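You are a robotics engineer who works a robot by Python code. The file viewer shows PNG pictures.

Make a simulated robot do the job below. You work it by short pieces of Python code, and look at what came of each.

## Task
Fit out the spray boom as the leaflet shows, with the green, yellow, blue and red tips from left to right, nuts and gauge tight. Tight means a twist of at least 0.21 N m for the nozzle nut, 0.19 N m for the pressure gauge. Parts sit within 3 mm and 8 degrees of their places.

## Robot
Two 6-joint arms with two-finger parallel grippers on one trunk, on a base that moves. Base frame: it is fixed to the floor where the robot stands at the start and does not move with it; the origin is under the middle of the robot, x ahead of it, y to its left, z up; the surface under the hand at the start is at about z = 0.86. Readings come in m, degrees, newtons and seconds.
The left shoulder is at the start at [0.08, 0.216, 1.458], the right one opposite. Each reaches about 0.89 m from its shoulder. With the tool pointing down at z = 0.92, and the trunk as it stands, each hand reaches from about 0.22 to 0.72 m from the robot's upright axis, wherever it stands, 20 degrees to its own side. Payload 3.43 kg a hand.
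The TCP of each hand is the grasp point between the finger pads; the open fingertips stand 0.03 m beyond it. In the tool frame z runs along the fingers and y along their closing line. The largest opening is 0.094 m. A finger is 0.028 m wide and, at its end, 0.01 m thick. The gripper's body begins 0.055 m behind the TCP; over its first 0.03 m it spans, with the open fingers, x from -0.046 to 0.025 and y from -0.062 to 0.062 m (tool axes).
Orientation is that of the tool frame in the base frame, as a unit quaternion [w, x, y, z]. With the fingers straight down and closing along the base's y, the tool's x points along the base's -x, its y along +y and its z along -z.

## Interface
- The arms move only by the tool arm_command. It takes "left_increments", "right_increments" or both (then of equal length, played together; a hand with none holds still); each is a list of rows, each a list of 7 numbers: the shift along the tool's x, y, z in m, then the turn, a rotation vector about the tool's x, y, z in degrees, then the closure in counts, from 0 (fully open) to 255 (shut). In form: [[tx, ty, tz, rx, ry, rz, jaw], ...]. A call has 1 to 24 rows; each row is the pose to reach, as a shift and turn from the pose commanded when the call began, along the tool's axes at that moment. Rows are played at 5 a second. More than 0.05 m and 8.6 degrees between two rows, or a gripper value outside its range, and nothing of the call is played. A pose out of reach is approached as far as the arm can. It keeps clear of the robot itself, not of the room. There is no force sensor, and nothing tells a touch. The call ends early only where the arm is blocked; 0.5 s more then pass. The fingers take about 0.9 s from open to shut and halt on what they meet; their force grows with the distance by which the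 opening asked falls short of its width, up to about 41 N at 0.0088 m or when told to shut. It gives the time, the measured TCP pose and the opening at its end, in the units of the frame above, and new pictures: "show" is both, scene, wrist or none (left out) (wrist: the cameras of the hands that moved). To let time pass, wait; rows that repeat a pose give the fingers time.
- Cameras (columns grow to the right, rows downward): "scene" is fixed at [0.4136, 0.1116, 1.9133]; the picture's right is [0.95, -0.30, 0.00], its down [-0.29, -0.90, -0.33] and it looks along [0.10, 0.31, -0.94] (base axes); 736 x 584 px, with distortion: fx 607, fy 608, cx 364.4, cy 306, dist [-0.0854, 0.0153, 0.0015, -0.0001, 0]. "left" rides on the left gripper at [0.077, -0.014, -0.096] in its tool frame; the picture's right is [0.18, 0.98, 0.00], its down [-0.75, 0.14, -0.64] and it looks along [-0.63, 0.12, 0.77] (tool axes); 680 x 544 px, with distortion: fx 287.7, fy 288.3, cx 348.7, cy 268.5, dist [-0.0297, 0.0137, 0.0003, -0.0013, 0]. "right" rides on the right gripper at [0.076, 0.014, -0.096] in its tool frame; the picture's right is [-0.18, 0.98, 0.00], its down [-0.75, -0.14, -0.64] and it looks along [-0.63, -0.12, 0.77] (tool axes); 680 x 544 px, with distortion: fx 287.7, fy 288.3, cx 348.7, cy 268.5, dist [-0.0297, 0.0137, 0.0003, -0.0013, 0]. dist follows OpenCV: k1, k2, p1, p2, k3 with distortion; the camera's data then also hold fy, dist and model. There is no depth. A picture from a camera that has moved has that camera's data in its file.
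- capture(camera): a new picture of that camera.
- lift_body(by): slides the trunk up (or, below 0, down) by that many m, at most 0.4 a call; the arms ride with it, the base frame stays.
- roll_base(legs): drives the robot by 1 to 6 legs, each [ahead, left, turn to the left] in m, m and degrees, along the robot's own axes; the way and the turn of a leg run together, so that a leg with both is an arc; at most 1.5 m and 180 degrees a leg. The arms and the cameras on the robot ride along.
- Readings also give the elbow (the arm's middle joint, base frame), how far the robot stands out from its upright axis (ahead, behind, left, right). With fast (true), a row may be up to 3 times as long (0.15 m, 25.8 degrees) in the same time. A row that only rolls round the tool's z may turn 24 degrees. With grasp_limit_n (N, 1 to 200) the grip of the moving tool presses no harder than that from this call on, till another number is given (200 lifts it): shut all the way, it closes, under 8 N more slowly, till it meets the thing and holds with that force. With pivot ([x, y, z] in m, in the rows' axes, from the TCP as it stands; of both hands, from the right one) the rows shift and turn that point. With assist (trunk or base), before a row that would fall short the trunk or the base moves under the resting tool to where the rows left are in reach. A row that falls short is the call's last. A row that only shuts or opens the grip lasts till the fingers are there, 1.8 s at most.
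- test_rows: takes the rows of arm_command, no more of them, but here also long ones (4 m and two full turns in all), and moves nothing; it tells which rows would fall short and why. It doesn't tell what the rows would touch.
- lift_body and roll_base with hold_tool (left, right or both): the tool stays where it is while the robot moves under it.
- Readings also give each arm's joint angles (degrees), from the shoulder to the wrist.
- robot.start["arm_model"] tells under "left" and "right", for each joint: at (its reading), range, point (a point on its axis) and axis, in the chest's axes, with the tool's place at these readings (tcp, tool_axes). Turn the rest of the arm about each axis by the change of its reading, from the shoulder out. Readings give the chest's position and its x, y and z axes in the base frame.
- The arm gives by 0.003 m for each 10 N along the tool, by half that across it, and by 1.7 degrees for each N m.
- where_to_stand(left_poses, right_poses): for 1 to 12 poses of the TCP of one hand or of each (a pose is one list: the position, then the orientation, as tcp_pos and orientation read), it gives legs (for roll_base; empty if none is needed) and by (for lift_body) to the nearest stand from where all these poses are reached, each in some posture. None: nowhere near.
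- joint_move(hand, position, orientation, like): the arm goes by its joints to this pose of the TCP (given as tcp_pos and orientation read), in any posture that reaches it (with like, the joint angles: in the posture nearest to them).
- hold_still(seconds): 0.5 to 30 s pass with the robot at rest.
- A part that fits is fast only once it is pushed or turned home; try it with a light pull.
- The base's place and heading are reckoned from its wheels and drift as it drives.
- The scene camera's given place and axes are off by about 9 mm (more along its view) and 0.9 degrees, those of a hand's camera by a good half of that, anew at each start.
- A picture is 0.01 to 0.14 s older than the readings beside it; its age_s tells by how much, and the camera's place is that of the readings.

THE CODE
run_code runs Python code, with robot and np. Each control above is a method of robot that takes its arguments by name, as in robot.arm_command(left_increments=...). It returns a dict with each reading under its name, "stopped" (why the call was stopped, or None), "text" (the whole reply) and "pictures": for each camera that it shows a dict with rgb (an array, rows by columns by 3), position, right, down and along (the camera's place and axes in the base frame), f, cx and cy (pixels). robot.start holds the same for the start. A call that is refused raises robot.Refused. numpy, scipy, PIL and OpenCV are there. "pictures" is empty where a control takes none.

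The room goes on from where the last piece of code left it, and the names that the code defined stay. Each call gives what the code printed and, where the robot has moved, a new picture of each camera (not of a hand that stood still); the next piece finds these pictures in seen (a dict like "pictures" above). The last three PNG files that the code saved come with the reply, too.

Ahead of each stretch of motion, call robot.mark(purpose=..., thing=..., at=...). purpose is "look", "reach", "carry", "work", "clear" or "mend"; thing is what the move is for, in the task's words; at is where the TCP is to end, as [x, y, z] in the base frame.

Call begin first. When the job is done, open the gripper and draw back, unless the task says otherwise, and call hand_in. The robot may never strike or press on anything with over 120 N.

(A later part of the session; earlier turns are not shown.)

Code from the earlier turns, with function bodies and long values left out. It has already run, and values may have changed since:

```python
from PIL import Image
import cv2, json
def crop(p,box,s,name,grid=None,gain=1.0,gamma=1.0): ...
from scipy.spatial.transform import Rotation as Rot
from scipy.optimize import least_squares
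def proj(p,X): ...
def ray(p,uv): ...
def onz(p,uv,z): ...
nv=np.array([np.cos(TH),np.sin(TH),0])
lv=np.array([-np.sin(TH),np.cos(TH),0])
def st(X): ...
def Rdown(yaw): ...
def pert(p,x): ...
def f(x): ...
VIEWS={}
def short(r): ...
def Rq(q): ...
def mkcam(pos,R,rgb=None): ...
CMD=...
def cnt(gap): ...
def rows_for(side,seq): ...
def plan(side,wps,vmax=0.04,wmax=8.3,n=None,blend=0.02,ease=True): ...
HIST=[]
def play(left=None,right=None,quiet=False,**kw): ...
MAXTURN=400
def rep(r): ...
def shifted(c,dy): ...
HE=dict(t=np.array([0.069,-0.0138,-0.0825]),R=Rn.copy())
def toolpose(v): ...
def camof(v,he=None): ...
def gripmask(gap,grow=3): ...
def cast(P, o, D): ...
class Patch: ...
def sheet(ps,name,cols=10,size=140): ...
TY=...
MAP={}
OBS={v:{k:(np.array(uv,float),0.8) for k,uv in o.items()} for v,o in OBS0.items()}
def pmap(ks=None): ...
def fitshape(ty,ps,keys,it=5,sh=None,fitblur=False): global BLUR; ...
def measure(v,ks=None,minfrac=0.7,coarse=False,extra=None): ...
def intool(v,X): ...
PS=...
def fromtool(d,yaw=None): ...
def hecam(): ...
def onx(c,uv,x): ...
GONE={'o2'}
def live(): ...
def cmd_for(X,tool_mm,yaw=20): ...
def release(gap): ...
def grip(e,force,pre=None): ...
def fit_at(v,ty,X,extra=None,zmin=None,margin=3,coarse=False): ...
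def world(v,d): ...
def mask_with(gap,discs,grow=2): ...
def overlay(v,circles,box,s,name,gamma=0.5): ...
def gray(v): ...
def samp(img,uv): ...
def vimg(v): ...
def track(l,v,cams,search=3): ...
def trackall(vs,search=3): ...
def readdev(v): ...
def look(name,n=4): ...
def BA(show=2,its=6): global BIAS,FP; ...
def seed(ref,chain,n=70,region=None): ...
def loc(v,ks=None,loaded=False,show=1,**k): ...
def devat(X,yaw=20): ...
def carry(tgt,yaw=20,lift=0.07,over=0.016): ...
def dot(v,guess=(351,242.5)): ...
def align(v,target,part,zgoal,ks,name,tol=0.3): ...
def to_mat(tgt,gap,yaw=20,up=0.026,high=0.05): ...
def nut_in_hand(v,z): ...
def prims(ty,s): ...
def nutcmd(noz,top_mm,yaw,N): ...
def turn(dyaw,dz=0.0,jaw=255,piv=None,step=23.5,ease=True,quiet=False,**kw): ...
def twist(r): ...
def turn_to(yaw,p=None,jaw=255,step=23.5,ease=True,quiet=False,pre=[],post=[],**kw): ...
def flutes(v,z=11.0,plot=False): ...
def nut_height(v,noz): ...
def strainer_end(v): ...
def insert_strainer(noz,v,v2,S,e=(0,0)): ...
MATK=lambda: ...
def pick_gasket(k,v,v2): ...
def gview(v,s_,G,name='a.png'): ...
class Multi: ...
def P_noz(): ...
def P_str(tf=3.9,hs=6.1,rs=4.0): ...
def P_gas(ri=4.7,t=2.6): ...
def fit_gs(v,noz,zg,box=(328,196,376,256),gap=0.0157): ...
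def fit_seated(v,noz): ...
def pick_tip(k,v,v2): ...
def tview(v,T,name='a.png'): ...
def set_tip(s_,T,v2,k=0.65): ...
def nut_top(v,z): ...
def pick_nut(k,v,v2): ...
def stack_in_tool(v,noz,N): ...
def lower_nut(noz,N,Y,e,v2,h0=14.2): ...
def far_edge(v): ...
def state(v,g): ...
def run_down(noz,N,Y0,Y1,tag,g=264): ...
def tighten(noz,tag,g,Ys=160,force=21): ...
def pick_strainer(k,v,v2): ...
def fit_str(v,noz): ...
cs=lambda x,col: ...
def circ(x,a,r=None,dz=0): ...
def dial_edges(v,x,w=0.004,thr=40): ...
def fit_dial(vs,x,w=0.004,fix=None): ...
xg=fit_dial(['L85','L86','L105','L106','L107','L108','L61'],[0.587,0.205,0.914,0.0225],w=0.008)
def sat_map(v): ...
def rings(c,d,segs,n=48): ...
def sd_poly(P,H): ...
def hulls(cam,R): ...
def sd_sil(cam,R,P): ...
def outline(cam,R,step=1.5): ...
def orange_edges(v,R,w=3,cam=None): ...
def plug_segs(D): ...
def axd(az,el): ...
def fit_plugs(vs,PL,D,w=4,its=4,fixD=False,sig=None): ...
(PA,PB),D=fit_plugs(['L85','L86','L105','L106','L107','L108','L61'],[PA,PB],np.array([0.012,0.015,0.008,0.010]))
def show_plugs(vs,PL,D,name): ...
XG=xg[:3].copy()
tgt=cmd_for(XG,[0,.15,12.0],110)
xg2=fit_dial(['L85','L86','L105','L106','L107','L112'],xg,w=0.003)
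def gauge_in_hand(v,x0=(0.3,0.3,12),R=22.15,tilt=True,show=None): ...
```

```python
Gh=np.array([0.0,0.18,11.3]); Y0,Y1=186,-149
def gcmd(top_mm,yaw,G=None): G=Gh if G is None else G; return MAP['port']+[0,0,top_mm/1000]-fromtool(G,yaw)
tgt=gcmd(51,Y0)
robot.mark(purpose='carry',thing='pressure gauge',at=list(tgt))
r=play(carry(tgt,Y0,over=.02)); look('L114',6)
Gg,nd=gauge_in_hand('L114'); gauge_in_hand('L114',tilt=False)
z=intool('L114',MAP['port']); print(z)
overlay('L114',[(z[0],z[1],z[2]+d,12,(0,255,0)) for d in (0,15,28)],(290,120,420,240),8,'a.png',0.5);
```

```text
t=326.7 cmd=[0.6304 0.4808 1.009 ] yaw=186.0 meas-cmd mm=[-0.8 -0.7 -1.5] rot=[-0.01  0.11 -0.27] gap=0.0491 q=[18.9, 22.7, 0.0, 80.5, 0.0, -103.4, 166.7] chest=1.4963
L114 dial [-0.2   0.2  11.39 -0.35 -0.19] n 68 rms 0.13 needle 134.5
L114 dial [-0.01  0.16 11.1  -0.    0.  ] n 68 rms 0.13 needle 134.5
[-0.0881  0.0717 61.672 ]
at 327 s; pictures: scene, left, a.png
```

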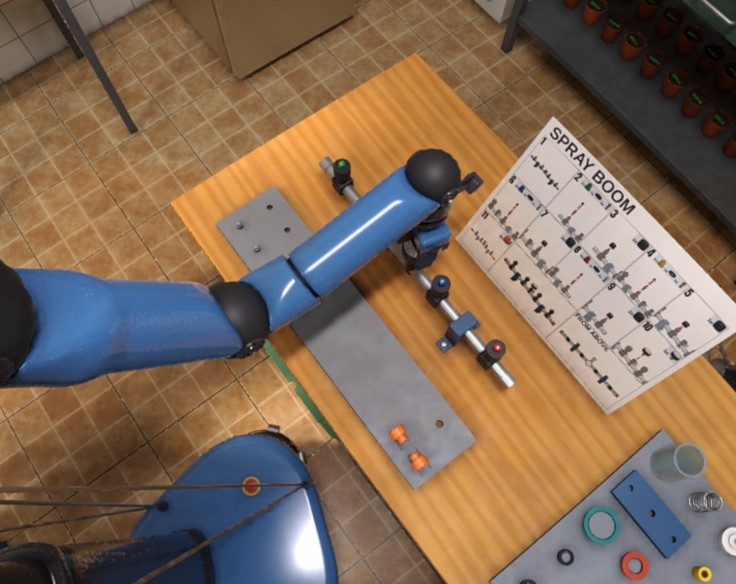

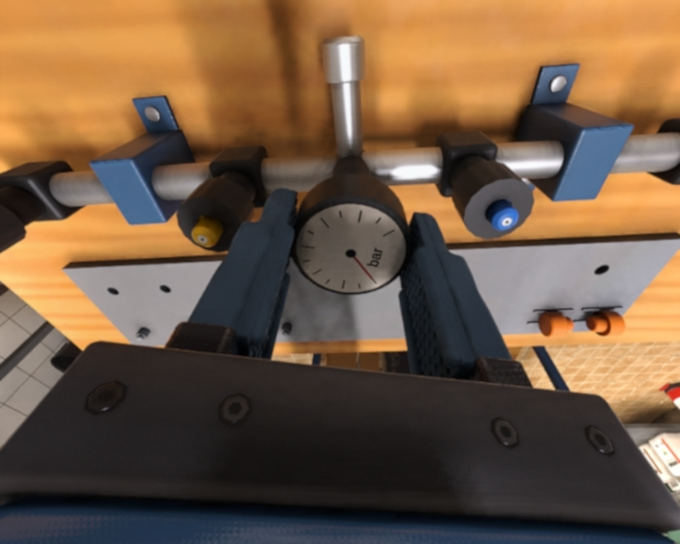

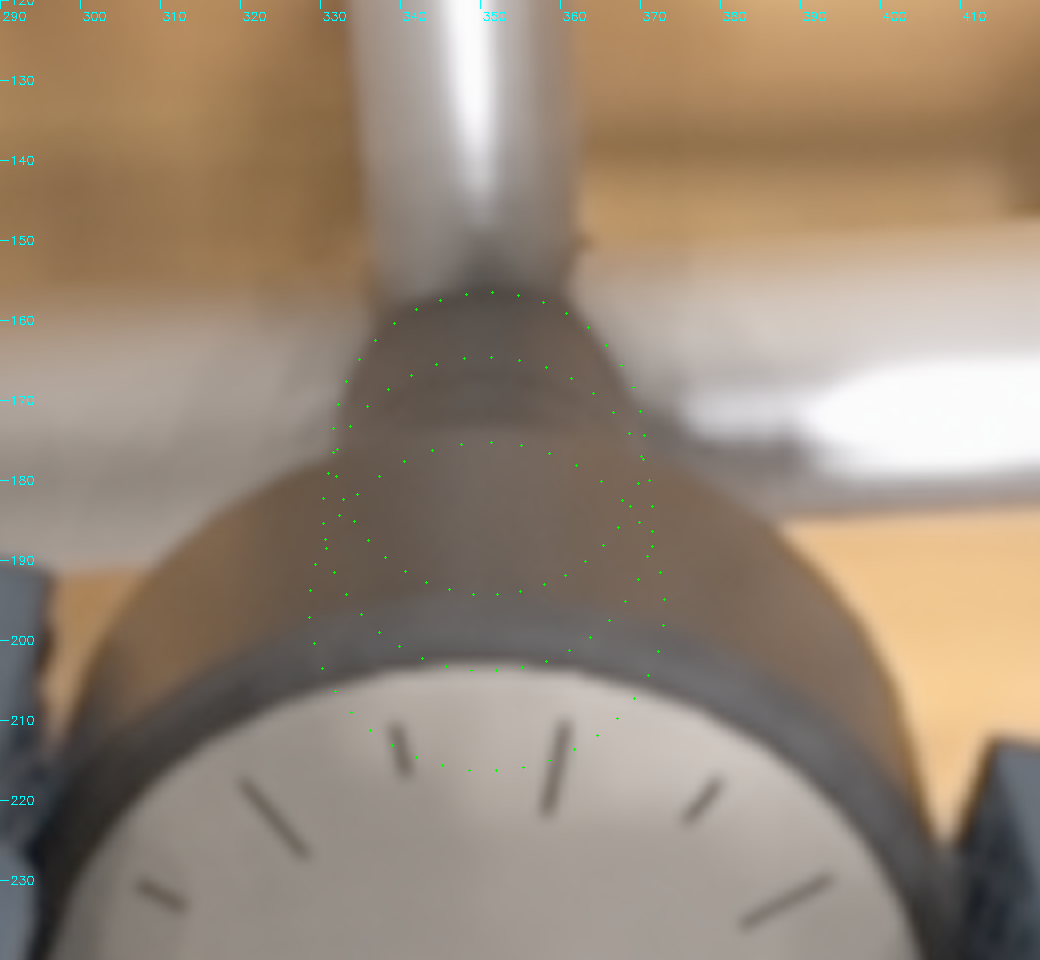

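```python
c=camof(VIEWS['L114'])
MAP['bL']=onz(c,(152,114),0.8667); MAP['bR']=onz(c,(559,83),0.8667); TY['bL']=TY['bR']='screw'; GONE|={'bL','bR'}
print(MAP['bL'],MAP['bR'])
for v,ks in (('L114',['bL','bR']),('L85',['bL','bR']),('L107',['bR']),('L61',['bL','bR'])):
    try:
        cc=camof(VIEWS[v]); ks=[k for k in ks if (lambda u:15<u[0]<665 and 15<u[1]<330)(proj(cc,MAP[k][None])[0])]
        if ks: measure(v,ks,coarse=True)
        for k in ks: print(v,k,np.round(OBS[v][k][0]-proj(cc,MAP[k][None])[0],2))
    except Exception as e: print(v,e)
def tipdot(v,X):
    c=camof(VIEWS[v]); u=proj(c,X[None])[0]
    if not(10<u[0]<670 and 10<u[1]<330): return None
    I=VIEWS[v]['rgb'].astype(np.float32); x0,y0=int(round(u[0])),int(round(u[1])); h=11
    W=I[y0-h:y0+h+1,x0-h:x0+h+1]; sat=(W.max(2)-W.min(2))/(W.max(2)+10)
    yy,xx=np.mgrid[-h:h+1,-h:h+1]; P=onz(c,np.c_[(xx+x0).ravel(),(yy+y0).ravel()],X[2]); 
    best=None
    for dx in np.arange(-2,2.01,0.1):
        for dy in np.arange(-2,2.01,0.1):
            d=np.linalg.norm(P[:,:2]-X[:2]-np.array([dx,dy])/1000,axis=1)*1000; wi=np.clip((2.3-d)/0.4+.5,0,1); wo=np.clip((3.6-d)/0.4+.5,0,1)-wi
            s=(sat.ravel()*wo).sum()/wo.sum()-(sat.ravel()*wi).sum()/wi.sum()
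            if best is None or s>best[0]: best=(s,dx,dy)
    return proj(c,(X+[best[1]/1000,best[2]/1000,0])[None])[0],best
for nm,noz,vs in (('tY','z2',['L74','L80','L85','L114']),('tB','z3',['L91','L96','L102','L107','L114'])):
    MAP[nm]=MAP[noz]+[0,0,0.0222]; TY[nm]='tipdot'; GONE.add(nm)
    for v in vs:
        o=tipdot(v,MAP[nm])
        if o: print(nm,v,np.round(o[0],1),np.round(o[1],2)); OBS[v][nm]=(o[0],0.4)
BA(1); print(intool('L114',MAP['port']),MAP['tY']-MAP['z2'],MAP['tB']-MAP['z3'])
c=camof(VIEWS['L114'])
for k,(uv,s) in OBS['L114'].items(): print(k,np.round(uv-proj(c,MAP[k][None])[0],2))
print(MAP['port']-(MAP['z2']+MAP['z3'])/2, MAP['port']-(MAP['z1']+MAP['z4'])/2)
```

```text
[0.6141 0.6234 0.8667] [0.7108 0.3604 0.8667]
L114 bL [0.39 0.47]
L114 bR [-0.66  0.74]
L85 bL [ 4.66 -5.06]
L85 bR [0.02 1.36]
L107 bR [0.44 1.32]
L61 bL [ 0.57 -0.24]
L61 bR [-4.81 -0.3 ]
tY L74 [634.  284.2] [ 0.21 -0.1   0.9 ]
tY L80 [627.8 275.2] [ 0.21 -0.3   0.8 ]
tY L85 [103.1 265.6] [ 0.21 -0.6   1.  ]
tY L114 [202.4 238.7] [ 0.37 -0.5   0.2 ]
tB L91 [598.5 253.7] [0.25 0.2  0.7 ]
tB L96 [630.8 283.6] [0.25 0.5  1.  ]
tB L102 [618.9 281.7] [0.24 0.6  1.1 ]
tB L107 [152.3 305.7] [ 0.17 -0.6   1.1 ]
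tB L114 [506.5 221.2] [0.36 0.   0.3 ]
cost 1505 HE [ 69.41 -12.22 -82.14] [ 0.54 -0.25  0.27] bias [-0.   0.3 -0. ] [0.06 0.04 0.  ]
  L114 [4.  0.7] dev [ 0.32 -0.06 -0.38] [-0.11  0.06 -0.17]
[-0.2272 -0.0051 61.9305] [-0.0002  0.0002  0.0226] [0.0003 0.0003 0.0227]
bL [-0.01  0.16]
bR [ 0.05 -0.29]
tY [ 0.21 -0.12]
tB [-0.22  0.23]
[ 0.0001  0.0003 -0.0101] [ 0.0003  0.0004 -0.0102]
at 327 s; pictures: none, as the robot has not moved
```

```python
for v,k in (('L85','bL'),('L61','bR')): OBS[v].pop(k,None); PS.pop((v,k),None)
BA(0,3)
def locG(v,loaded=True):
    if loaded: VIEWS[v]['sig']=(0.003,np.radians(0.4))
    cc=camof(VIEWS[v]); ks=[k for k in ('bL','bR') if (lambda u:15<u[0]<665 and 15<u[1]<200)(proj(cc,MAP[k][None])[0])]
    if ks: measure(v,ks,coarse=True)
    for nm in ('tY','tB'):
        u=proj(cc,MAP[nm][None])[0]
        if 10<u[0]<670 and 10<u[1]<330 and not gripmask(VIEWS[v]['gap'],6)[int(u[1]),int(u[0])]:
            o=tipdot(v,MAP[nm])
            if o and o[1][0]>0.15: OBS[v][nm]=(o[0],0.4)
    trackall([v],4); BA(1,4); print(list(OBS[v]))
    x,nd=gauge_in_hand(v); X=world(v,x[:3]); print('dial over port',np.round((X-MAP['port'])*1000,2)); return x,nd,(X-MAP['port'])*1000
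robot.mark(purpose='carry',thing='pressure gauge',at=list(gcmd(39,Y0)))
r=play([(gcmd(h,Y0),Y0,255) for h in (49,46,43.5,42,41)]); look('L115',5); locG('L115');
```

```text
t=327.9 cmd=[0.6304 0.4808 0.999 ] yaw=186.0 meas-cmd mm=[-0.4  0.8  0.1] rot=[ 0.1   0.23 -0.27] gap=0.0491 q=[18.9, 22.6, 0.0, 79.0, 0.0, -101.8, 166.7] chest=1.4963
cost 1504 HE [ 69.41 -12.22 -82.13] [ 0.54 -0.25  0.27] bias [-0.   0.3 -0. ] [0.06 0.04 0.  ]
  L115 [9.  0.6] dev [0.64 0.07 0.61] [-0.13  0.14 -0.2 ]
['bL', 'bR', 'tB']
L115 dial [-0.08  0.23 11.33 -0.41 -0.35] n 68 rms 0.13 needle 134.5
dial over port [ 0.54 -0.01 41.58]
at 328 s; pictures: scene, left
```

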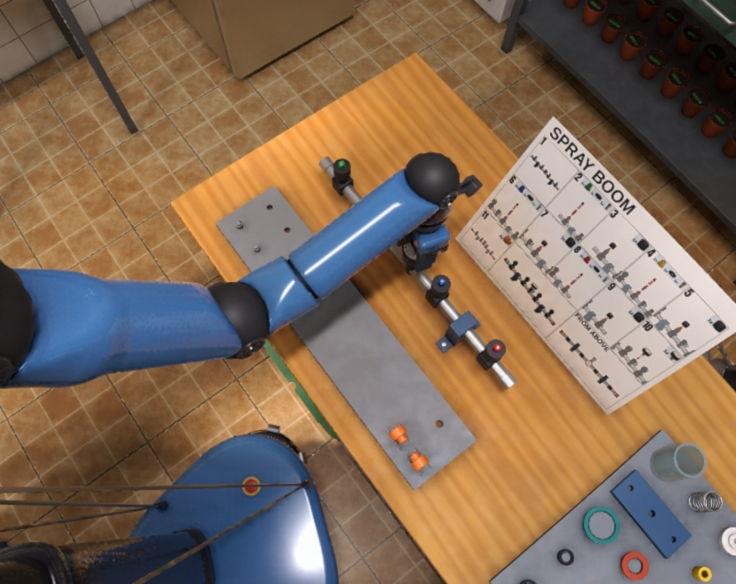

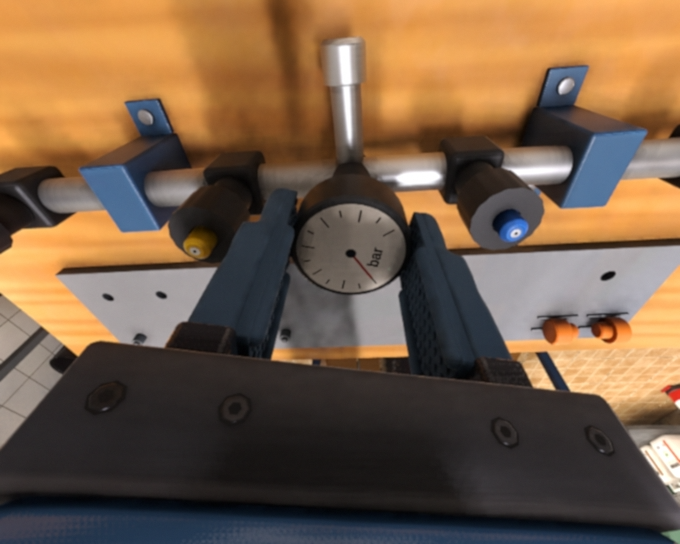

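```python
r=play([(gcmd(h,Y0),Y0,255) for h in (39.3,38)]); look('L116',5); locG('L116');
```

```text
t=328.5 cmd=[0.6304 0.4808 0.996 ] yaw=186.0 meas-cmd mm=[-0.8 -1.4  1.5] rot=[ 0.1   0.23 -0.27] gap=0.0491 q=[19.0, 22.7, 0.0, 78.6, 0.0, -101.6, 166.7] chest=1.4975
cost 1511 HE [ 69.44 -12.22 -82.14] [ 0.54 -0.25  0.27] bias [-0.   0.3 -0. ] [0.06 0.04 0.  ]
  L116 [10.   0.8] dev [ 0.13 -0.16  2.44] [-0.13  0.16 -0.2 ]
['bL', 'bR', 'tB']
L116 dial [-0.41  0.24 11.72  0.08 -0.14] n 68 rms 0.11 needle 134.5
dial over port [-0.28 -0.28 40.02]
at 329 s; pictures: scene
```

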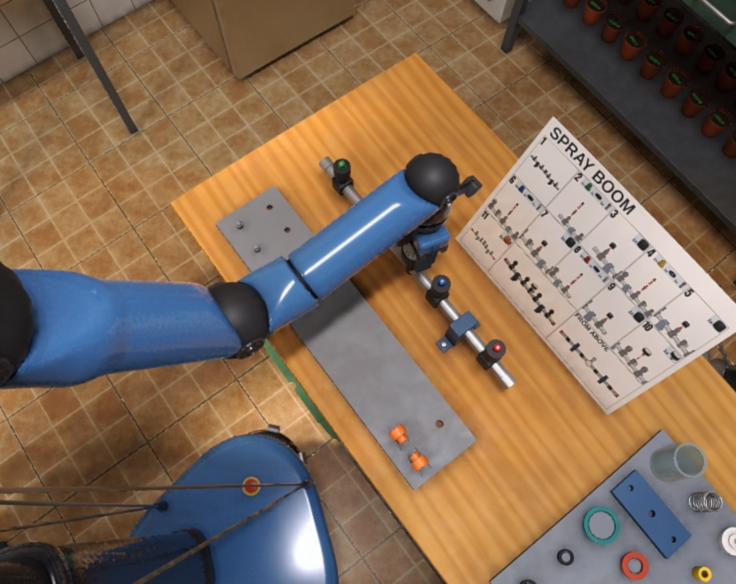

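```python
axis=MAP['port'][:2].copy(); z=CMD['left']['p'][2]
robot.mark(purpose='work',thing='pressure gauge',at=[*axis,z-0.005])
r=turn_to(Y1,np.r_[axis,z-0.0004]-fromtool([Gh[0],Gh[1],0],Y1),grasp_limit_n=11); twist(r); look('L117',5); locG('L117');
```

```text
t=332.2 cmd=[0.6303 0.4808 0.9956] yaw=-149.0 meas-cmd mm=[ 0.5 -1.5  2.3] rot=[-0.14  0.08 -0.26] gap=0.0491 q=[19.0, 22.5, 0.0, 78.7, 0.1, -101.3, -168.4] chest=1.4974
yaw lag: joints -0.40  tcp -0.26  cam -0.19
cost 1514 HE [ 69.43 -12.22 -82.14] [ 0.54 -0.25  0.27] bias [-0.   0.3  0. ] [0.06 0.04 0.  ]
  L117 [8.  0.4] dev [-0.15 -0.08  1.54] [-0.17 -0.14 -0.18]
['bR', 'tY']
L117 dial [-0.09  0.22 11.27 -0.09  0.16] n 68 rms 0.12 needle 134.5
dial over port [-0.2  -0.19 39.17]
at 332 s; pictures: scene, left
```

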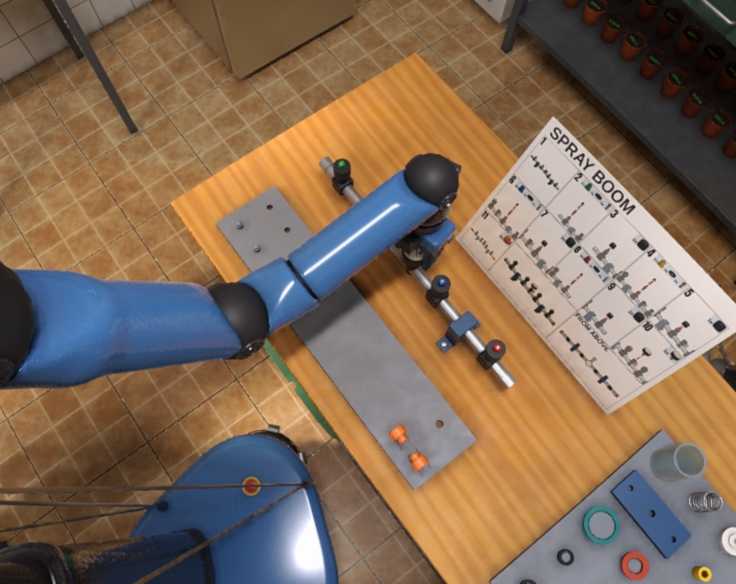

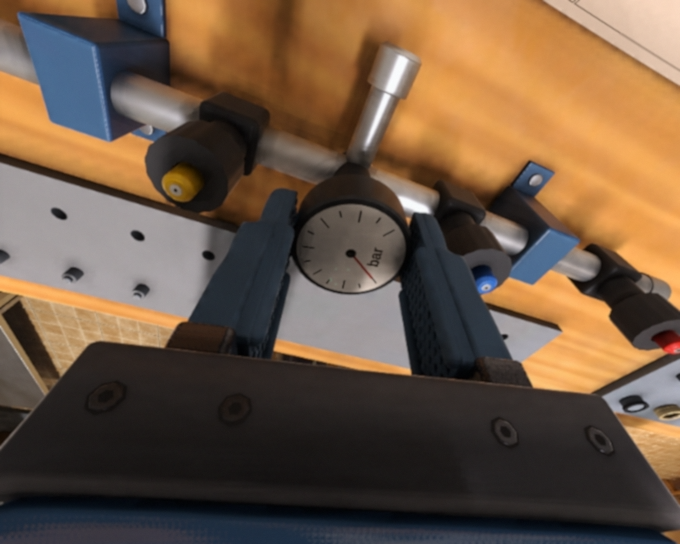

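```python
def lagr(r):
    c=CMD['left']; q=r['left_joint angles']; pr=np.degrees(Rot.from_matrix(Rq(r['left_orientation'])@Rdown(c['yaw']).T).as_rotvec())[2]
    return (q[0]+q[6]-c['yaw']+0.2+pr+0.15)/2
def roll_rows(yaw,p,jaw,e0,e1,step=23.5):
    c=CMD['left']; d=yaw-c['yaw']; n=int(np.ceil(abs(d)/step+0.4*e0+0.5*e1)); w=np.ones(n)
    if e0: w[0]=0.6
    if e1: w[-1]=0.5
    u=np.cumsum(w)/w.sum(); return [(c['p']+(p-c['p'])*a,c['yaw']+d*a,jaw) for a in u]
def gstroke(z,stops,force=11,pitch=0.0014,Ys=None):
    Ys=Y0 if Ys is None else Ys
    turn_to(Ys,np.r_[axis,z],cnt(0.059),pre=[cnt(0.059)],quiet=True); first=True
    for i,y in enumerate(stops):
        c=CMD['left']; sq=([(c['p'],c['yaw'],255)] if first else [])+roll_rows(y,np.r_[axis,z-pitch*(Ys-y)/360],255,first,i==len(stops)-1); first=False
        r=play(sq,quiet=True,grasp_limit_n=force); l=lagr(r); print('yaw',y,'lag %.2f'%l,'gap %.4f'%r['left_finger_gap'],'dz %.1f'%((r['left_tcp_pos'][2]-CMD['left']['p'][2])*1000))
        if l>0.45 or r['stopped']: break
    return r
print(MAXTURN)
r=gstroke(0.9972,[18,Y1]); twist(r); look('L118',5); locG('L118');
```

```text
400
yaw 18 lag 0.10 gap 0.0495 dz -0.2
yaw -149 lag 0.11 gap 0.0495 dz -0.1
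yaw lag: joints -0.10  tcp -0.04  cam 0.00
cost 1516 HE [ 69.44 -12.22 -82.14] [ 0.54 -0.25  0.27] bias [-0.   0.3  0. ] [0.06 0.04 0.  ]
  L118 [7.  0.2] dev [0.09 0.3  0.48] [-0.16 -0.13  0.15]
['bR', 'tY']
L118 dial [-0.36  0.21 11.66  0.27 -0.09] n 68 rms 0.12 needle 109.0
dial over port [-0.1  -0.09 37.98]
at 341 s; pictures: scene
```

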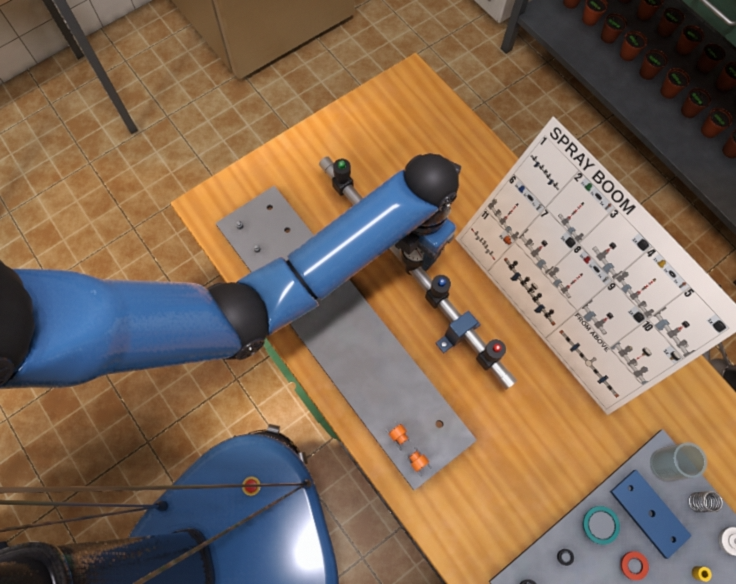

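```python
r=gstroke(0.9962,[18,Y1],pitch=0.00135); twist(r); look('L119',5); locG('L119');
```

```text
yaw 18 lag 0.04 gap 0.0494 dz 1.3
yaw -149 lag 0.28 gap 0.0489 dz 0.2
yaw lag: joints 0.00  tcp 0.21  cam 0.18
cost 1518 HE [ 69.44 -12.22 -82.14] [ 0.54 -0.25  0.27] bias [-0.   0.3 -0. ] [0.06 0.04 0.  ]
  L119 [8.  0.3] dev [-0.46  0.02  0.92] [-0.12 -0.28  0.2 ]
['bR', 'tY']
L119 dial [ 0.11  0.21 12.4   0.51 -0.08] n 68 rms 0.12 needle 82.0
dial over port [-0.2  -0.13 36.75]
at 351 s; pictures: scene
```

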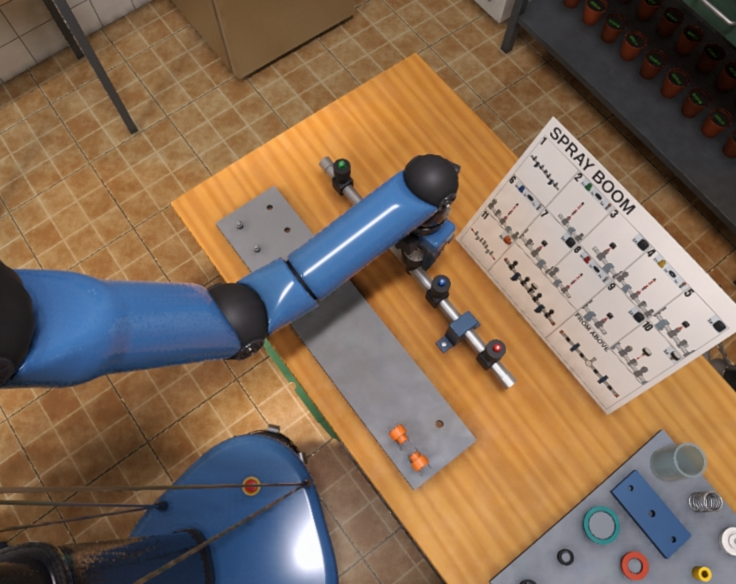

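```python
z=0.9955; Ys=40
turn_to(Ys,np.r_[axis,z],cnt(0.059),pre=[cnt(0.059)],quiet=True); look('L120',4); r=HIST[-1][1]; print('unloaded',twist(r)); x,nd0=gauge_in_hand('L120')
r=turn_to(15,step=12.5,pre=[255],grasp_limit_n=12); print('lag',twist(r)); look('L121',4); x,nd=gauge_in_hand('L121'); print('slip',nd-nd0)
```

```text
yaw lag: joints -0.10  tcp 0.13  cam 0.10
unloaded 0.2018614896788177
L120 dial [ 0.23  0.1  12.84  0.56  0.16] n 89 rms 0.12 needle 273.0
t=355.4 cmd=[0.6304 0.4806 0.9955] yaw=15.0 meas-cmd mm=[0.3 1.6 0.3] rot=[ 0.04 -0.34 -0.3 ] gap=0.0493 q=[19.0, 22.3, 0.0, 78.8, 0.1, -100.8, -4.3] chest=1.4967
yaw lag: joints -0.30  tcp -0.30  cam -0.24
lag -0.12156004533772817
L121 dial [ 0.71  0.14 12.29  0.24  0.56] n 68 rms 0.12 needle 273.0
slip 0.0
at 355 s; pictures: scene, left
```

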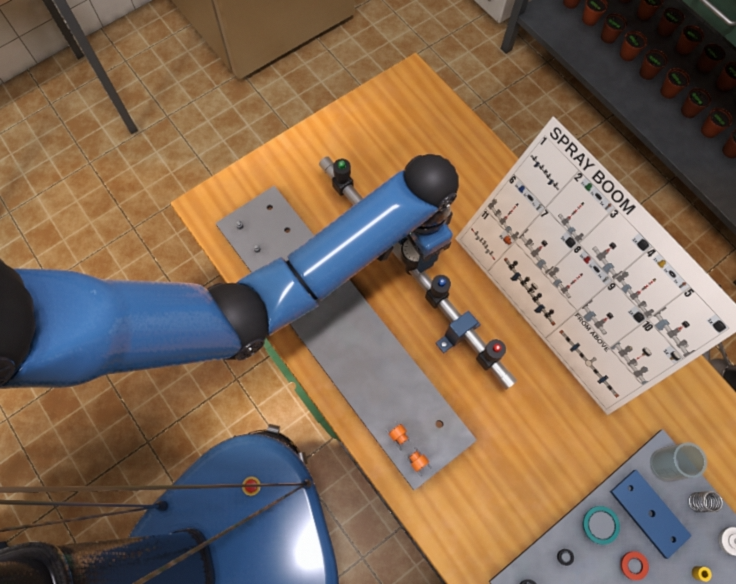

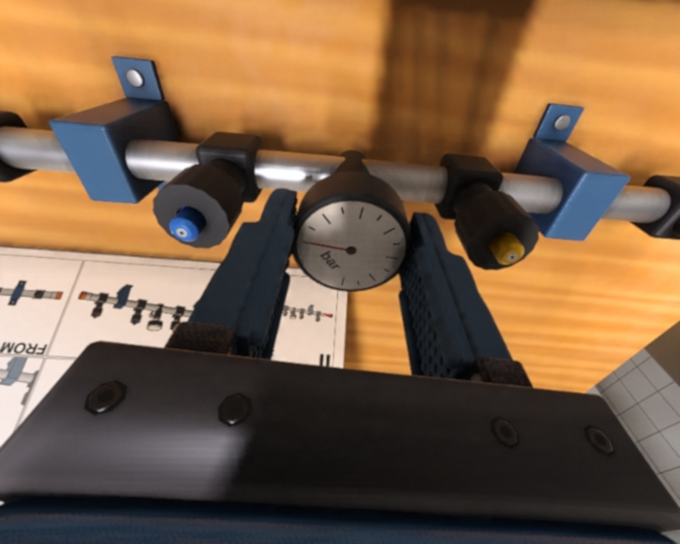

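```python
def gsteps(ys,tag,z0,Ys,nd0,pitch=0.00135,lim=0.45):
    for i,y in enumerate(ys):
        r=play(roll_rows(y,np.r_[axis,z0-pitch*(Ys-y)/360],255,False,False),quiet=True); l=twist(r); v=tag+str(i); look(v,2); x,nd=gauge_in_hand(v); s=(nd-nd0+180)%360-180; print('yaw',y,'lag %.2f slip %.1f'%(l,s))
        if l>lim or abs(s)>3 or r['stopped']: break
    return r,l,s
r,l,s=gsteps([-30,-70,-110,-149],'L122',0.9955,15,273)
```

```text
yaw lag: joints -0.20  tcp -0.13  cam -0.04
L1220 dial [ 0.68  0.18 12.28  0.34  0.18] n 68 rms 0.1 needle 273.5
yaw -30 lag 0.03 slip 0.5
yaw lag: joints -0.20  tcp -0.05  cam -0.06
L1221 dial [ 0.69  0.2  12.28  0.23 -0.09] n 69 rms 0.12 needle 273.0
yaw -70 lag 0.05 slip 0.0
yaw lag: joints -0.20  tcp -0.20  cam -0.08
L1222 dial [ 0.67  0.17 12.3   0.25  0.21] n 68 rms 0.12 needle 273.0
yaw -110 lag -0.00 slip 0.0
yaw lag: joints -0.40  tcp -0.37  cam -0.36
L1223 dial [ 0.72  0.16 12.1  -0.2   0.46] n 68 rms 0.11 needle 273.0
yaw -149 lag -0.22 slip 0.0
at 359 s; pictures: scene, left
```

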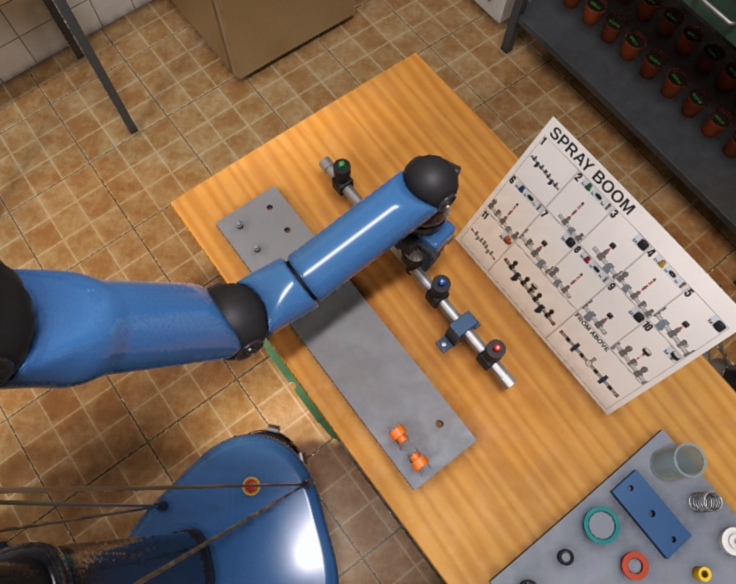

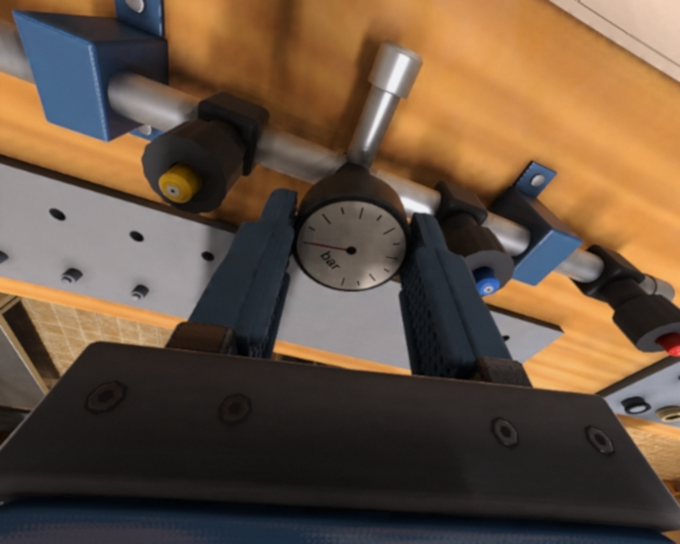

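```python
locG('L1223')
def gstroke2(z,stops,tag,force=11,pitch=0.00135,Ys=None,lim=0.5):
    Ys=Y0 if Ys is None else Ys
    turn_to(Ys,np.r_[axis,z],cnt(0.059),pre=[cnt(0.059)],quiet=True); look(tag+'o',2); _,nd0=gauge_in_hand(tag+'o')
    for i,y in enumerate(stops):
        c=CMD['left']; sq=([(c['p'],c['yaw'],255)] if i==0 else [])+roll_rows(y,np.r_[axis,z-pitch*(Ys-y)/360],255,i==0,i==len(stops)-1)
        r=play(sq,quiet=True,grasp_limit_n=force); l=twist(r); v=tag+'abcdef'[i]; look(v,3); x,nd=gauge_in_hand(v); s=(nd-nd0+180)%360-180; print('yaw',y,'lag %.2f slip %.1f'%(l,s))
        if l>lim or abs(s)>4 or r['stopped']: break
    return r,v
r,v=gstroke2(0.9945,[72,-44,Y1],'L123'); locG(v);
```

```text
cost 1529 HE [ 69.43 -12.22 -82.13] [ 0.54 -0.25  0.27] bias [-0.   0.3  0. ] [ 0.06  0.04 -0.  ]
  L1223 [7.  0.3] dev [-0.65 -0.2   0.41] [-0.12 -0.03 -0.24]
['bR', 'tY']
L1223 dial [ 0.69  0.16 12.14 -0.18  0.46] n 68 rms 0.12 needle 273.0
dial over port [ 0.01 -0.   36.45]
L123o dial [-0.41  0.62 12.46  0.   -0.09] n 85 rms 0.13 needle 248.0
yaw lag: joints -0.30  tcp -0.23  cam -0.13
L123a dial [-0.35  0.24 11.85  0.35 -0.33] n 68 rms 0.12 needle 248.0
yaw 72 lag -0.06 slip 0.0
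yaw lag: joints -0.10  tcp -0.05  cam 0.08
L123b dial [-0.23  0.23 11.72  0.45 -0.21] n 68 rms 0.12 needle 248.0
yaw -44 lag 0.13 slip 0.0
yaw lag: joints 0.30  tcp 0.32  cam 0.26
L123c dial [-1.03  0.22 12.12 -0.13  0.07] n 71 rms 0.11 needle 161.0
yaw -149 lag 0.45 slip -87.0
cost 1539 HE [ 69.42 -12.23 -82.14] [ 0.54 -0.25  0.27] bias [-0.   0.3 -0. ] [ 0.06  0.04 -0.  ]
  L123c [8.  0.6] dev [0.67 0.48 0.81] [ 0.03 -0.18  0.48]
['bR', 'tY']
L123c dial [-1.05  0.21 12.14 -0.15  0.  ] n 70 rms 0.11 needle 161.0
dial over port [-0.11 -0.24 35.2 ]
at 368 s; pictures: scene
```

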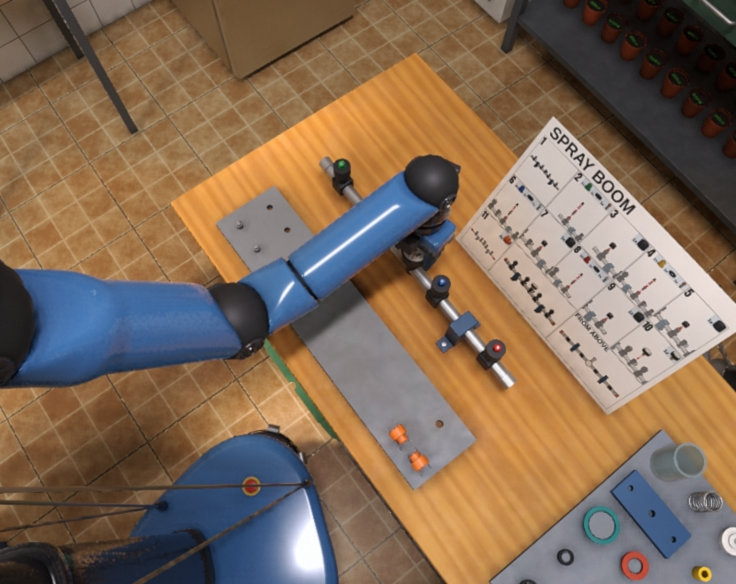

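```python
look('L124',8); locG('L124')
robot.mark(purpose='clear',thing='pressure gauge',at=list(CMD['left']['p']))
r=release(0.061); l=twist(r); look('L125',8); locG('L125',False); print('unloaded',l)
def relrot(a,b):
    ca,cb=camof(VIEWS[a]),camof(VIEWS[b]); m=(~gripmask(0.049,8)&~gripmask(0.061,8)).astype(np.uint8); m[160:300,280:420]=0; m[330:]=0
    P=cv2.goodFeaturesToTrack(gray(a),150,0.01,8,mask=m); Q,ok,_=cv2.calcOpticalFlowPyrLK(gray(a),gray(b),P,None,winSize=(13,13),maxLevel=2); ok=ok[:,0]>0; P=P[ok,0]; Q=Q[ok,0]
    X=onz(ca,P,0.89); good=(np.linalg.norm(X-ca['position'],axis=1)<0.45)&((X-ca['position'])@ca['along']>0); X=X[good]; Q=Q[good]; p,R=toolpose(VIEWS[a])
    def res(y): R2=Rot.from_rotvec(np.radians(y[3:])).as_matrix()@R; return np.r_[(proj(mkcam(p+y[:3]/1000+R2@HE['t'],R2@HE['R']),X)-Q).ravel()/0.2,y[:3]/1.5,y[3:]/0.5]
    f=least_squares(res,np.zeros(6),loss='cauchy'); return f.x,len(X)
print(relrot('L124','L125')); print('z4 nut',relrot('L110c','L111'))
```

```text
cost 1546 HE [ 69.42 -12.24 -82.15] [ 0.54 -0.25  0.27] bias [-0.   0.3 -0. ] [ 0.06  0.04 -0.  ]
  L124 [8.  0.6] dev [0.71 0.48 0.79] [ 0.02 -0.18  0.47]
['bR', 'tY']
L124 dial [-1.1   0.2  12.18 -0.11 -0.21] n 71 rms 0.12 needle 160.5
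dial over port [-0.13 -0.25 35.13]
yaw lag: joints -0.20  tcp -0.26  cam -0.22
cost 1551 HE [ 69.42 -12.24 -82.17] [ 0.54 -0.25  0.27] bias [-0.   0.3  0. ] [ 0.06  0.04 -0.  ]
  L125 [8.  0.3] dev [-0.38  1.28  0.48] [-0.02 -0.09 -0.09]
['bR', 'tY']
L125 dial [-0.37  1.47 11.73  0.17 -0.25] n 86 rms 0.1 needle 160.0
dial over port [ 0.03 -0.15 35.26]
unloaded -0.06797589316701284
(array([-1.2968,  0.8585, -0.5691, -0.011 , -0.0016, -0.5691]), 144)
z4 nut (array([ 0.527 , -0.1031, -0.4885, -0.0101,  0.0965, -0.881 ]), 52)
at 369 s; pictures: scene, left
```

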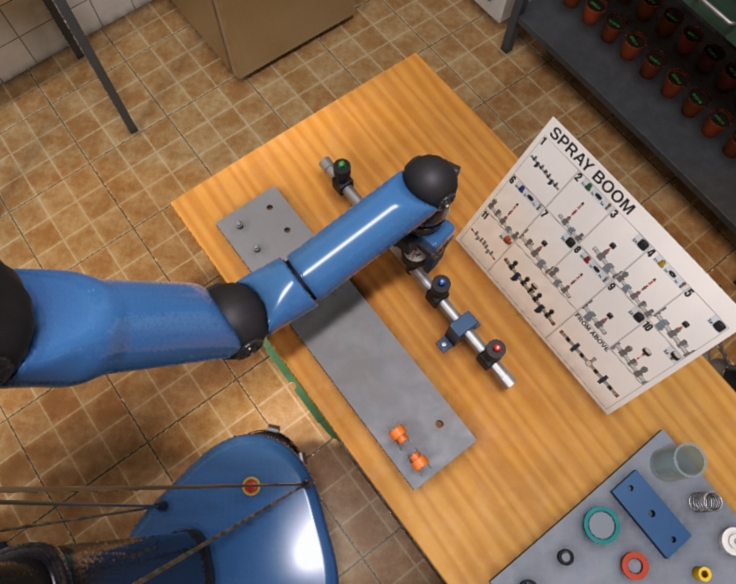

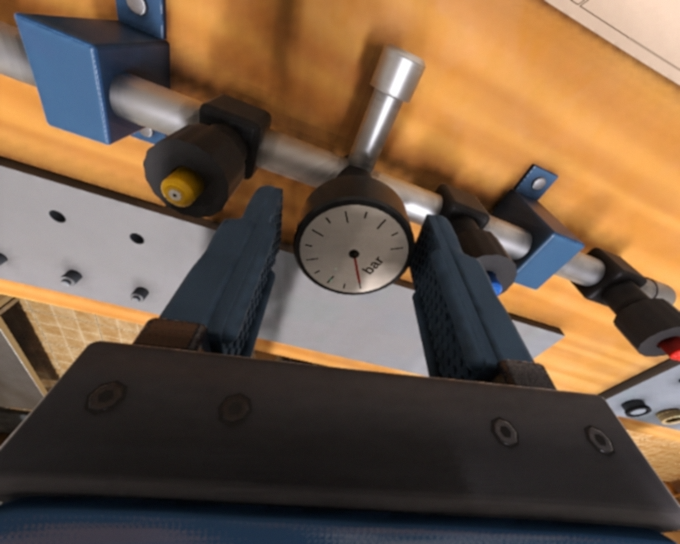

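```python
bd=(MAP['z1']-MAP['z4']); bd[2]=0; bd/=np.linalg.norm(bd); bn=np.array([bd[1],-bd[0],0]); BYAW=np.degrees(np.arctan2(bn[1],bn[0])); print(bd,BYAW)
EL=MAP['z1']+bd*0.05; EL[2]=0.91; ER=MAP['z4']-bd*0.05; ER[2]=0.91
for nm,E in (('L',EL),('R',ER)):
    o=[]
    for k,v in VIEWS.items():
        if k.startswith('L') and 'cmd' in v:
            c=camof(v); d=E-c['position']
            if d@c['along']>0.03 and np.linalg.norm(d)<0.33:
                u=proj(c,E[None])[0]
                if 20<u[0]<660 and 20<u[1]<330 and not gripmask(v['gap'],3)[int(u[1]),int(u[0])]: o.append((k,round(v['cmd']['yaw']),len(OBS[k]),'sig' in v))
    print(nm,o)
```

```text
[-0.3443  0.9389  0.    ] 20.137830232113423
L [('L3', 20, 11, False), ('L6', 20, 3, False), ('L7', 20, 2, False), ('L8', 20, 2, False), ('L11', 20, 2, False), ('L12', 20, 2, True), ('L13', 20, 2, False), ('L14', 20, 2, True), ('L15', 20, 2, True), ('L16', 20, 2, False), ('L17', 20, 2, True), ('L20', 20, 2, False), ('L21', 20, 2, False), ('L22', 20, 2, True), ('L23', 20, 2, False), ('L26', 200, 7, False), ('L27', 200, 5, True), ('L28', 200, 4, True), ('L29', 200, 5, True), ('L30', 20, 1, True), ('L31', -125, 2, True), ('L32', 200, 5, False), ('L33', 20, 1, True), ('L34', -125, 2, True), ('L35_110', 110, 7, True), ('L35_20', 20, 1, True), ('L36', -10, 3, True), ('L37_45', -45, 5, True), ('L37_80', -80, 8, True), ('L37_115', -115, 2, True), ('L38_0', 110, 7, True), ('L38_3', 5, 2, True), ('L39', -5, 2, True), ('L40_0', -37, 0, False), ('L41', -47, 0, False), ('L44', 20, 5, False), ('L45', 20, 3, True), ('L46', 20, 3, False), ('L49', 20, 4, False), ('L50', 20, 3, True), ('L51', 20, 3, True), ('L52', 20, 3, True), ('L53', 20, 3, False), ('L56', 20, 4, False), ('L57', 20, 3, True), ('L58', 20, 3, False), ('L61', 195, 6,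 False), ('L64b', 20, 0, False)]
R [('L69', 20, 5, False), ('L87a', -157, 0, False), ('L87b', -157, 0, False), ('L87c', -157, 0, False), ('L91', 20, 4, False), ('L92', 20, 1, True), ('L93', 20, 1, False), ('L96', 20, 2, False), ('L97', 20, 1, True), ('L98', 20, 1, True), ('L99', 20, 1, False), ('L102', 20, 2, False), ('L103', 20, 1, True), ('L104', 20, 1, False), ('L107', 163, 3, False), ('L108', 163, 0, True), ('L109a', -172, 0, False), ('L109b', -172, 0, False), ('L109c', -172, 0, False), ('L110a', 53, 0, False), ('L110b', 20, 0, False), ('L110c', 10, 0, False), ('L111', 10, 0, False)]
at 369 s; pictures: none, as the robot has not moved
```

```python
def col_segs(C): rc,lc,rp=C; return [[(-lc,rc),(0,rc)],[(-lc-0.012,rp),(-lc,rp)]]
def show_end(vs,E,d,C,h=45,size=380):
    ims=[]
    for v in vs:
        c=camof(VIEWS[v]); u=proj(c,(E-d*0.008)[None])[0]; s=size/(2*h); b=(u[0]-h,u[1]-h,u[0]+h,u[1]+h); im=cv2.resize(crop(VIEWS[v],b,s,None,None,gamma=0.9),(size,size))
        for q in outline(c,rings(E,d,col_segs(C)),3)[0]: cv2.circle(im,(int((q[0]-b[0])*s),int((q[1]-b[1])*s)),1,(0,255,0),-1)
        cv2.putText(im,v,(5,15),cv2.FONT_HERSHEY_SIMPLEX,0.5,(0,255,255),1); ims.append(im)
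    return np.hstack(ims)
C=np.array([0.012,0.018,0.0105])
Image.fromarray(np.vstack([show_end(['L16','L26','L37_45','L37_80'],EL,bd,C),show_end(['L99','L107','L109b','L110a'],ER,-bd,C)])).save('a.png')
```

```text
at 369 s; pictures: a.png
```

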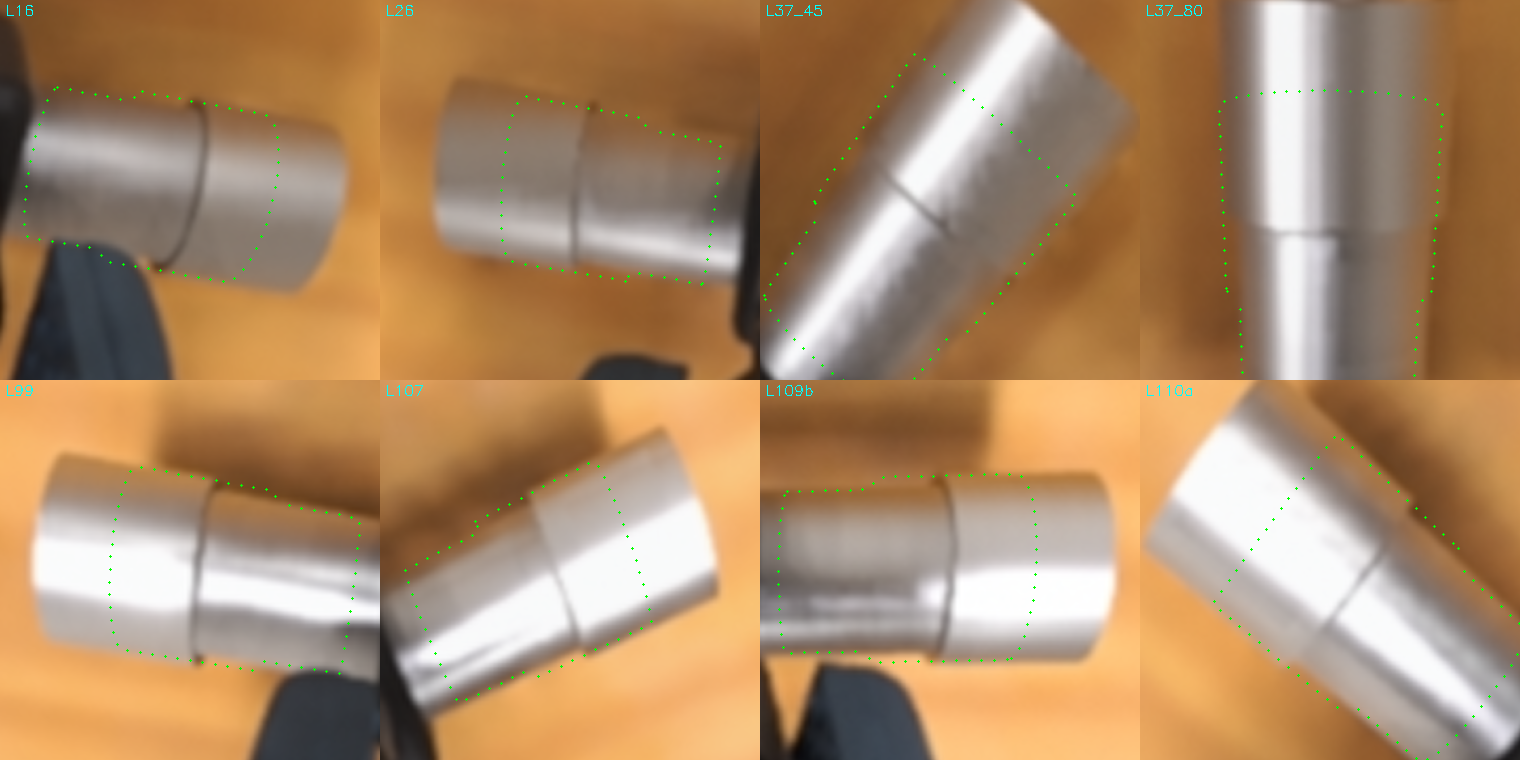

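```python
def metal_edges(v,R,keep,w=2.5,cam=None):
    cam=cam or camof(VIEWS[v]); I=VIEWS[v]['rgb'].astype(np.float32); gm=gripmask(VIEWS[v]['gap'],3); P,Nn=outline(cam,R); out=[]; t=np.arange(-w-1,w+1.01,0.1)
    for p,n in zip(P,Nn):
        if not keep(cam,p): continue
        uv=p+t[:,None]*n
        if uv.min()<1 or uv[:,0].max()>678 or uv[:,1].max()>542 or gm[uv[:,1].astype(int),uv[:,0].astype(int)].any(): continue
        tg=np.array([-n[1],n[0]]); c=np.mean([samp(I,uv+tg*k) for k in(-1,0,1)],0); c=cv2.GaussianBlur(c[None].astype(np.float32),(0,0),4)[0]; g=np.linalg.norm(np.gradient(c,axis=0),axis=1); i=g[8:-8].argmax()+8
        if g[i]>1.5 and 8<i<len(t)-9: out.append(uv[i])
    return np.array(out)
def fit_end(vs,E,d,rc=0.012,fixr=False):
    x=np.r_[E,rc]; cams={v:camof(VIEWS[v]) for v in vs}
    R=lambda y:rings(y[:3],d,[[(-0.019,y[3]),(0,y[3])]])
    for w in (3,2,1.5):
        def keep(cam,p):
            inner=proj(cam,rings(x[:3],d,[[(-0.019,x[3])]],96)[0]); return np.linalg.norm(inner-p,axis=1).min()>2.5
        Ed={v:metal_edges(v,R(x),keep,w) for v in vs}; Ed={v:e for v,e in Ed.items() if len(e)>5}
        f=least_squares(lambda y:np.r_[np.concatenate([sd_sil(cams[v],R(y),e)/0.4 for v,e in Ed.items()]),(y[3]-rc)/(1e-6 if fixr else 1e-3)],x,loss='cauchy',x_scale=0.001); x=f.x
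    print([(v,len(e),round(sd_sil(cams[v],R(x),e).mean(),2),round(sd_sil(cams[v],R(x),e).std(),2)) for v,e in Ed.items()]); return x
EL=MAP['z1']+bd*0.06; EL[2]=0.91; ER=MAP['z4']-bd*0.06; ER[2]=0.91
xl=fit_end(['L6','L8','L11','L13','L16','L20','L23','L26','L27','L32','L37_45','L44','L49','L61'],EL,bd)
xr=fit_end(['L69','L91','L93','L96','L99','L102','L104','L107','L108','L109b','L109c','L110a','L111','L87b'],ER,-bd)
for x,z in ((xl,'z1'),(xr,'z4')): d=x[:3]-MAP[z]; print(np.round(x,4),'along',round(d@bd*1000,2),'across',round(d@bn*1000,2),'dz',round(d[2]*1000,2))
for k in ('z1','z2','port','z3','z4'): d=MAP[k]-MAP['z4']; print(k,round(d@bd*1000,2),round(d@bn*1000,2),round(d[2]*1000,2))
EL=xl[:3].copy(); ER=xr[:3].copy(); C=np.array([xr[3],0.02,0.011])
Image.fromarray(np.vstack([show_end(['L16','L26','L32','L37_45'],EL,bd,C),show_end(['L99','L107','L109b','L110a'],ER,-bd,C)])).save('a.png')
```

```text
[('L6', 46, np.float64(-0.02), np.float64(0.23)), ('L8', 49, np.float64(0.1), np.float64(0.19)), ('L11', 38, np.float64(-0.01), np.float64(0.21)), ('L13', 49, np.float64(0.09), np.float64(0.19)), ('L16', 49, np.float64(0.02), np.float64(0.16)), ('L20', 52, np.float64(0.03), np.float64(0.17)), ('L23', 53, np.float64(0.08), np.float64(0.15)), ('L26', 42, np.float64(-0.17), np.float64(0.2)), ('L27', 58, np.float64(-0.0), np.float64(0.23)), ('L32', 55, np.float64(0.04), np.float64(0.21)), ('L37_45', 28, np.float64(0.22), np.float64(0.13)), ('L44', 29, np.float64(-1.22), np.float64(0.39)), ('L49', 29, np.float64(-0.95), np.float64(0.73)), ('L61', 54, np.float64(-0.02), np.float64(0.33))]
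[('L69', 80, np.float64(-0.03), np.float64(0.55)), ('L91', 60, np.float64(0.2), np.float64(0.32)), ('L93', 72, np.float64(0.04), np.float64(0.25)), ('L96', 68, np.float64(0.09), np.float64(0.25)), ('L99', 71, np.float64(0.06), np.float64(0.27)), ('L102', 67, np.float64(0.12), np.float64(0.3)), ('L104', 70, np.float64(0.09), np.float64(0.33)), ('L107', 68, np.float64(0.26), np.float64(0.32)), ('L108', 77, np.float64(-0.74), np.float64(0.62)), ('L109b', 71, np.float64(-0.01), np.float64(0.23)), ('L109c', 70, np.float64(-0.43), np.float64(0.42)), ('L110a', 88, np.float64(0.01), np.float64(0.39)), ('L111', 46, np.float64(0.48), np.float64(0.44)), ('L87b', 45, np.float64(-0.81), np.float64(0.58))]
[0.5375 0.7339 0.9087 0.0124] along 60.11 across 0.37 dz -48.23
[0.7229 0.2273 0.9101 0.0123] along -59.51 across 0.02 dz -46.77
z1 419.91 0.0 0.03
z2 279.77 0.1 -0.02
port 210.16 0.44 -10.18
z3 140.02 0.31 -0.09
z4 0.0 0.0 0.0
at 369 s; pictures: a.png
```

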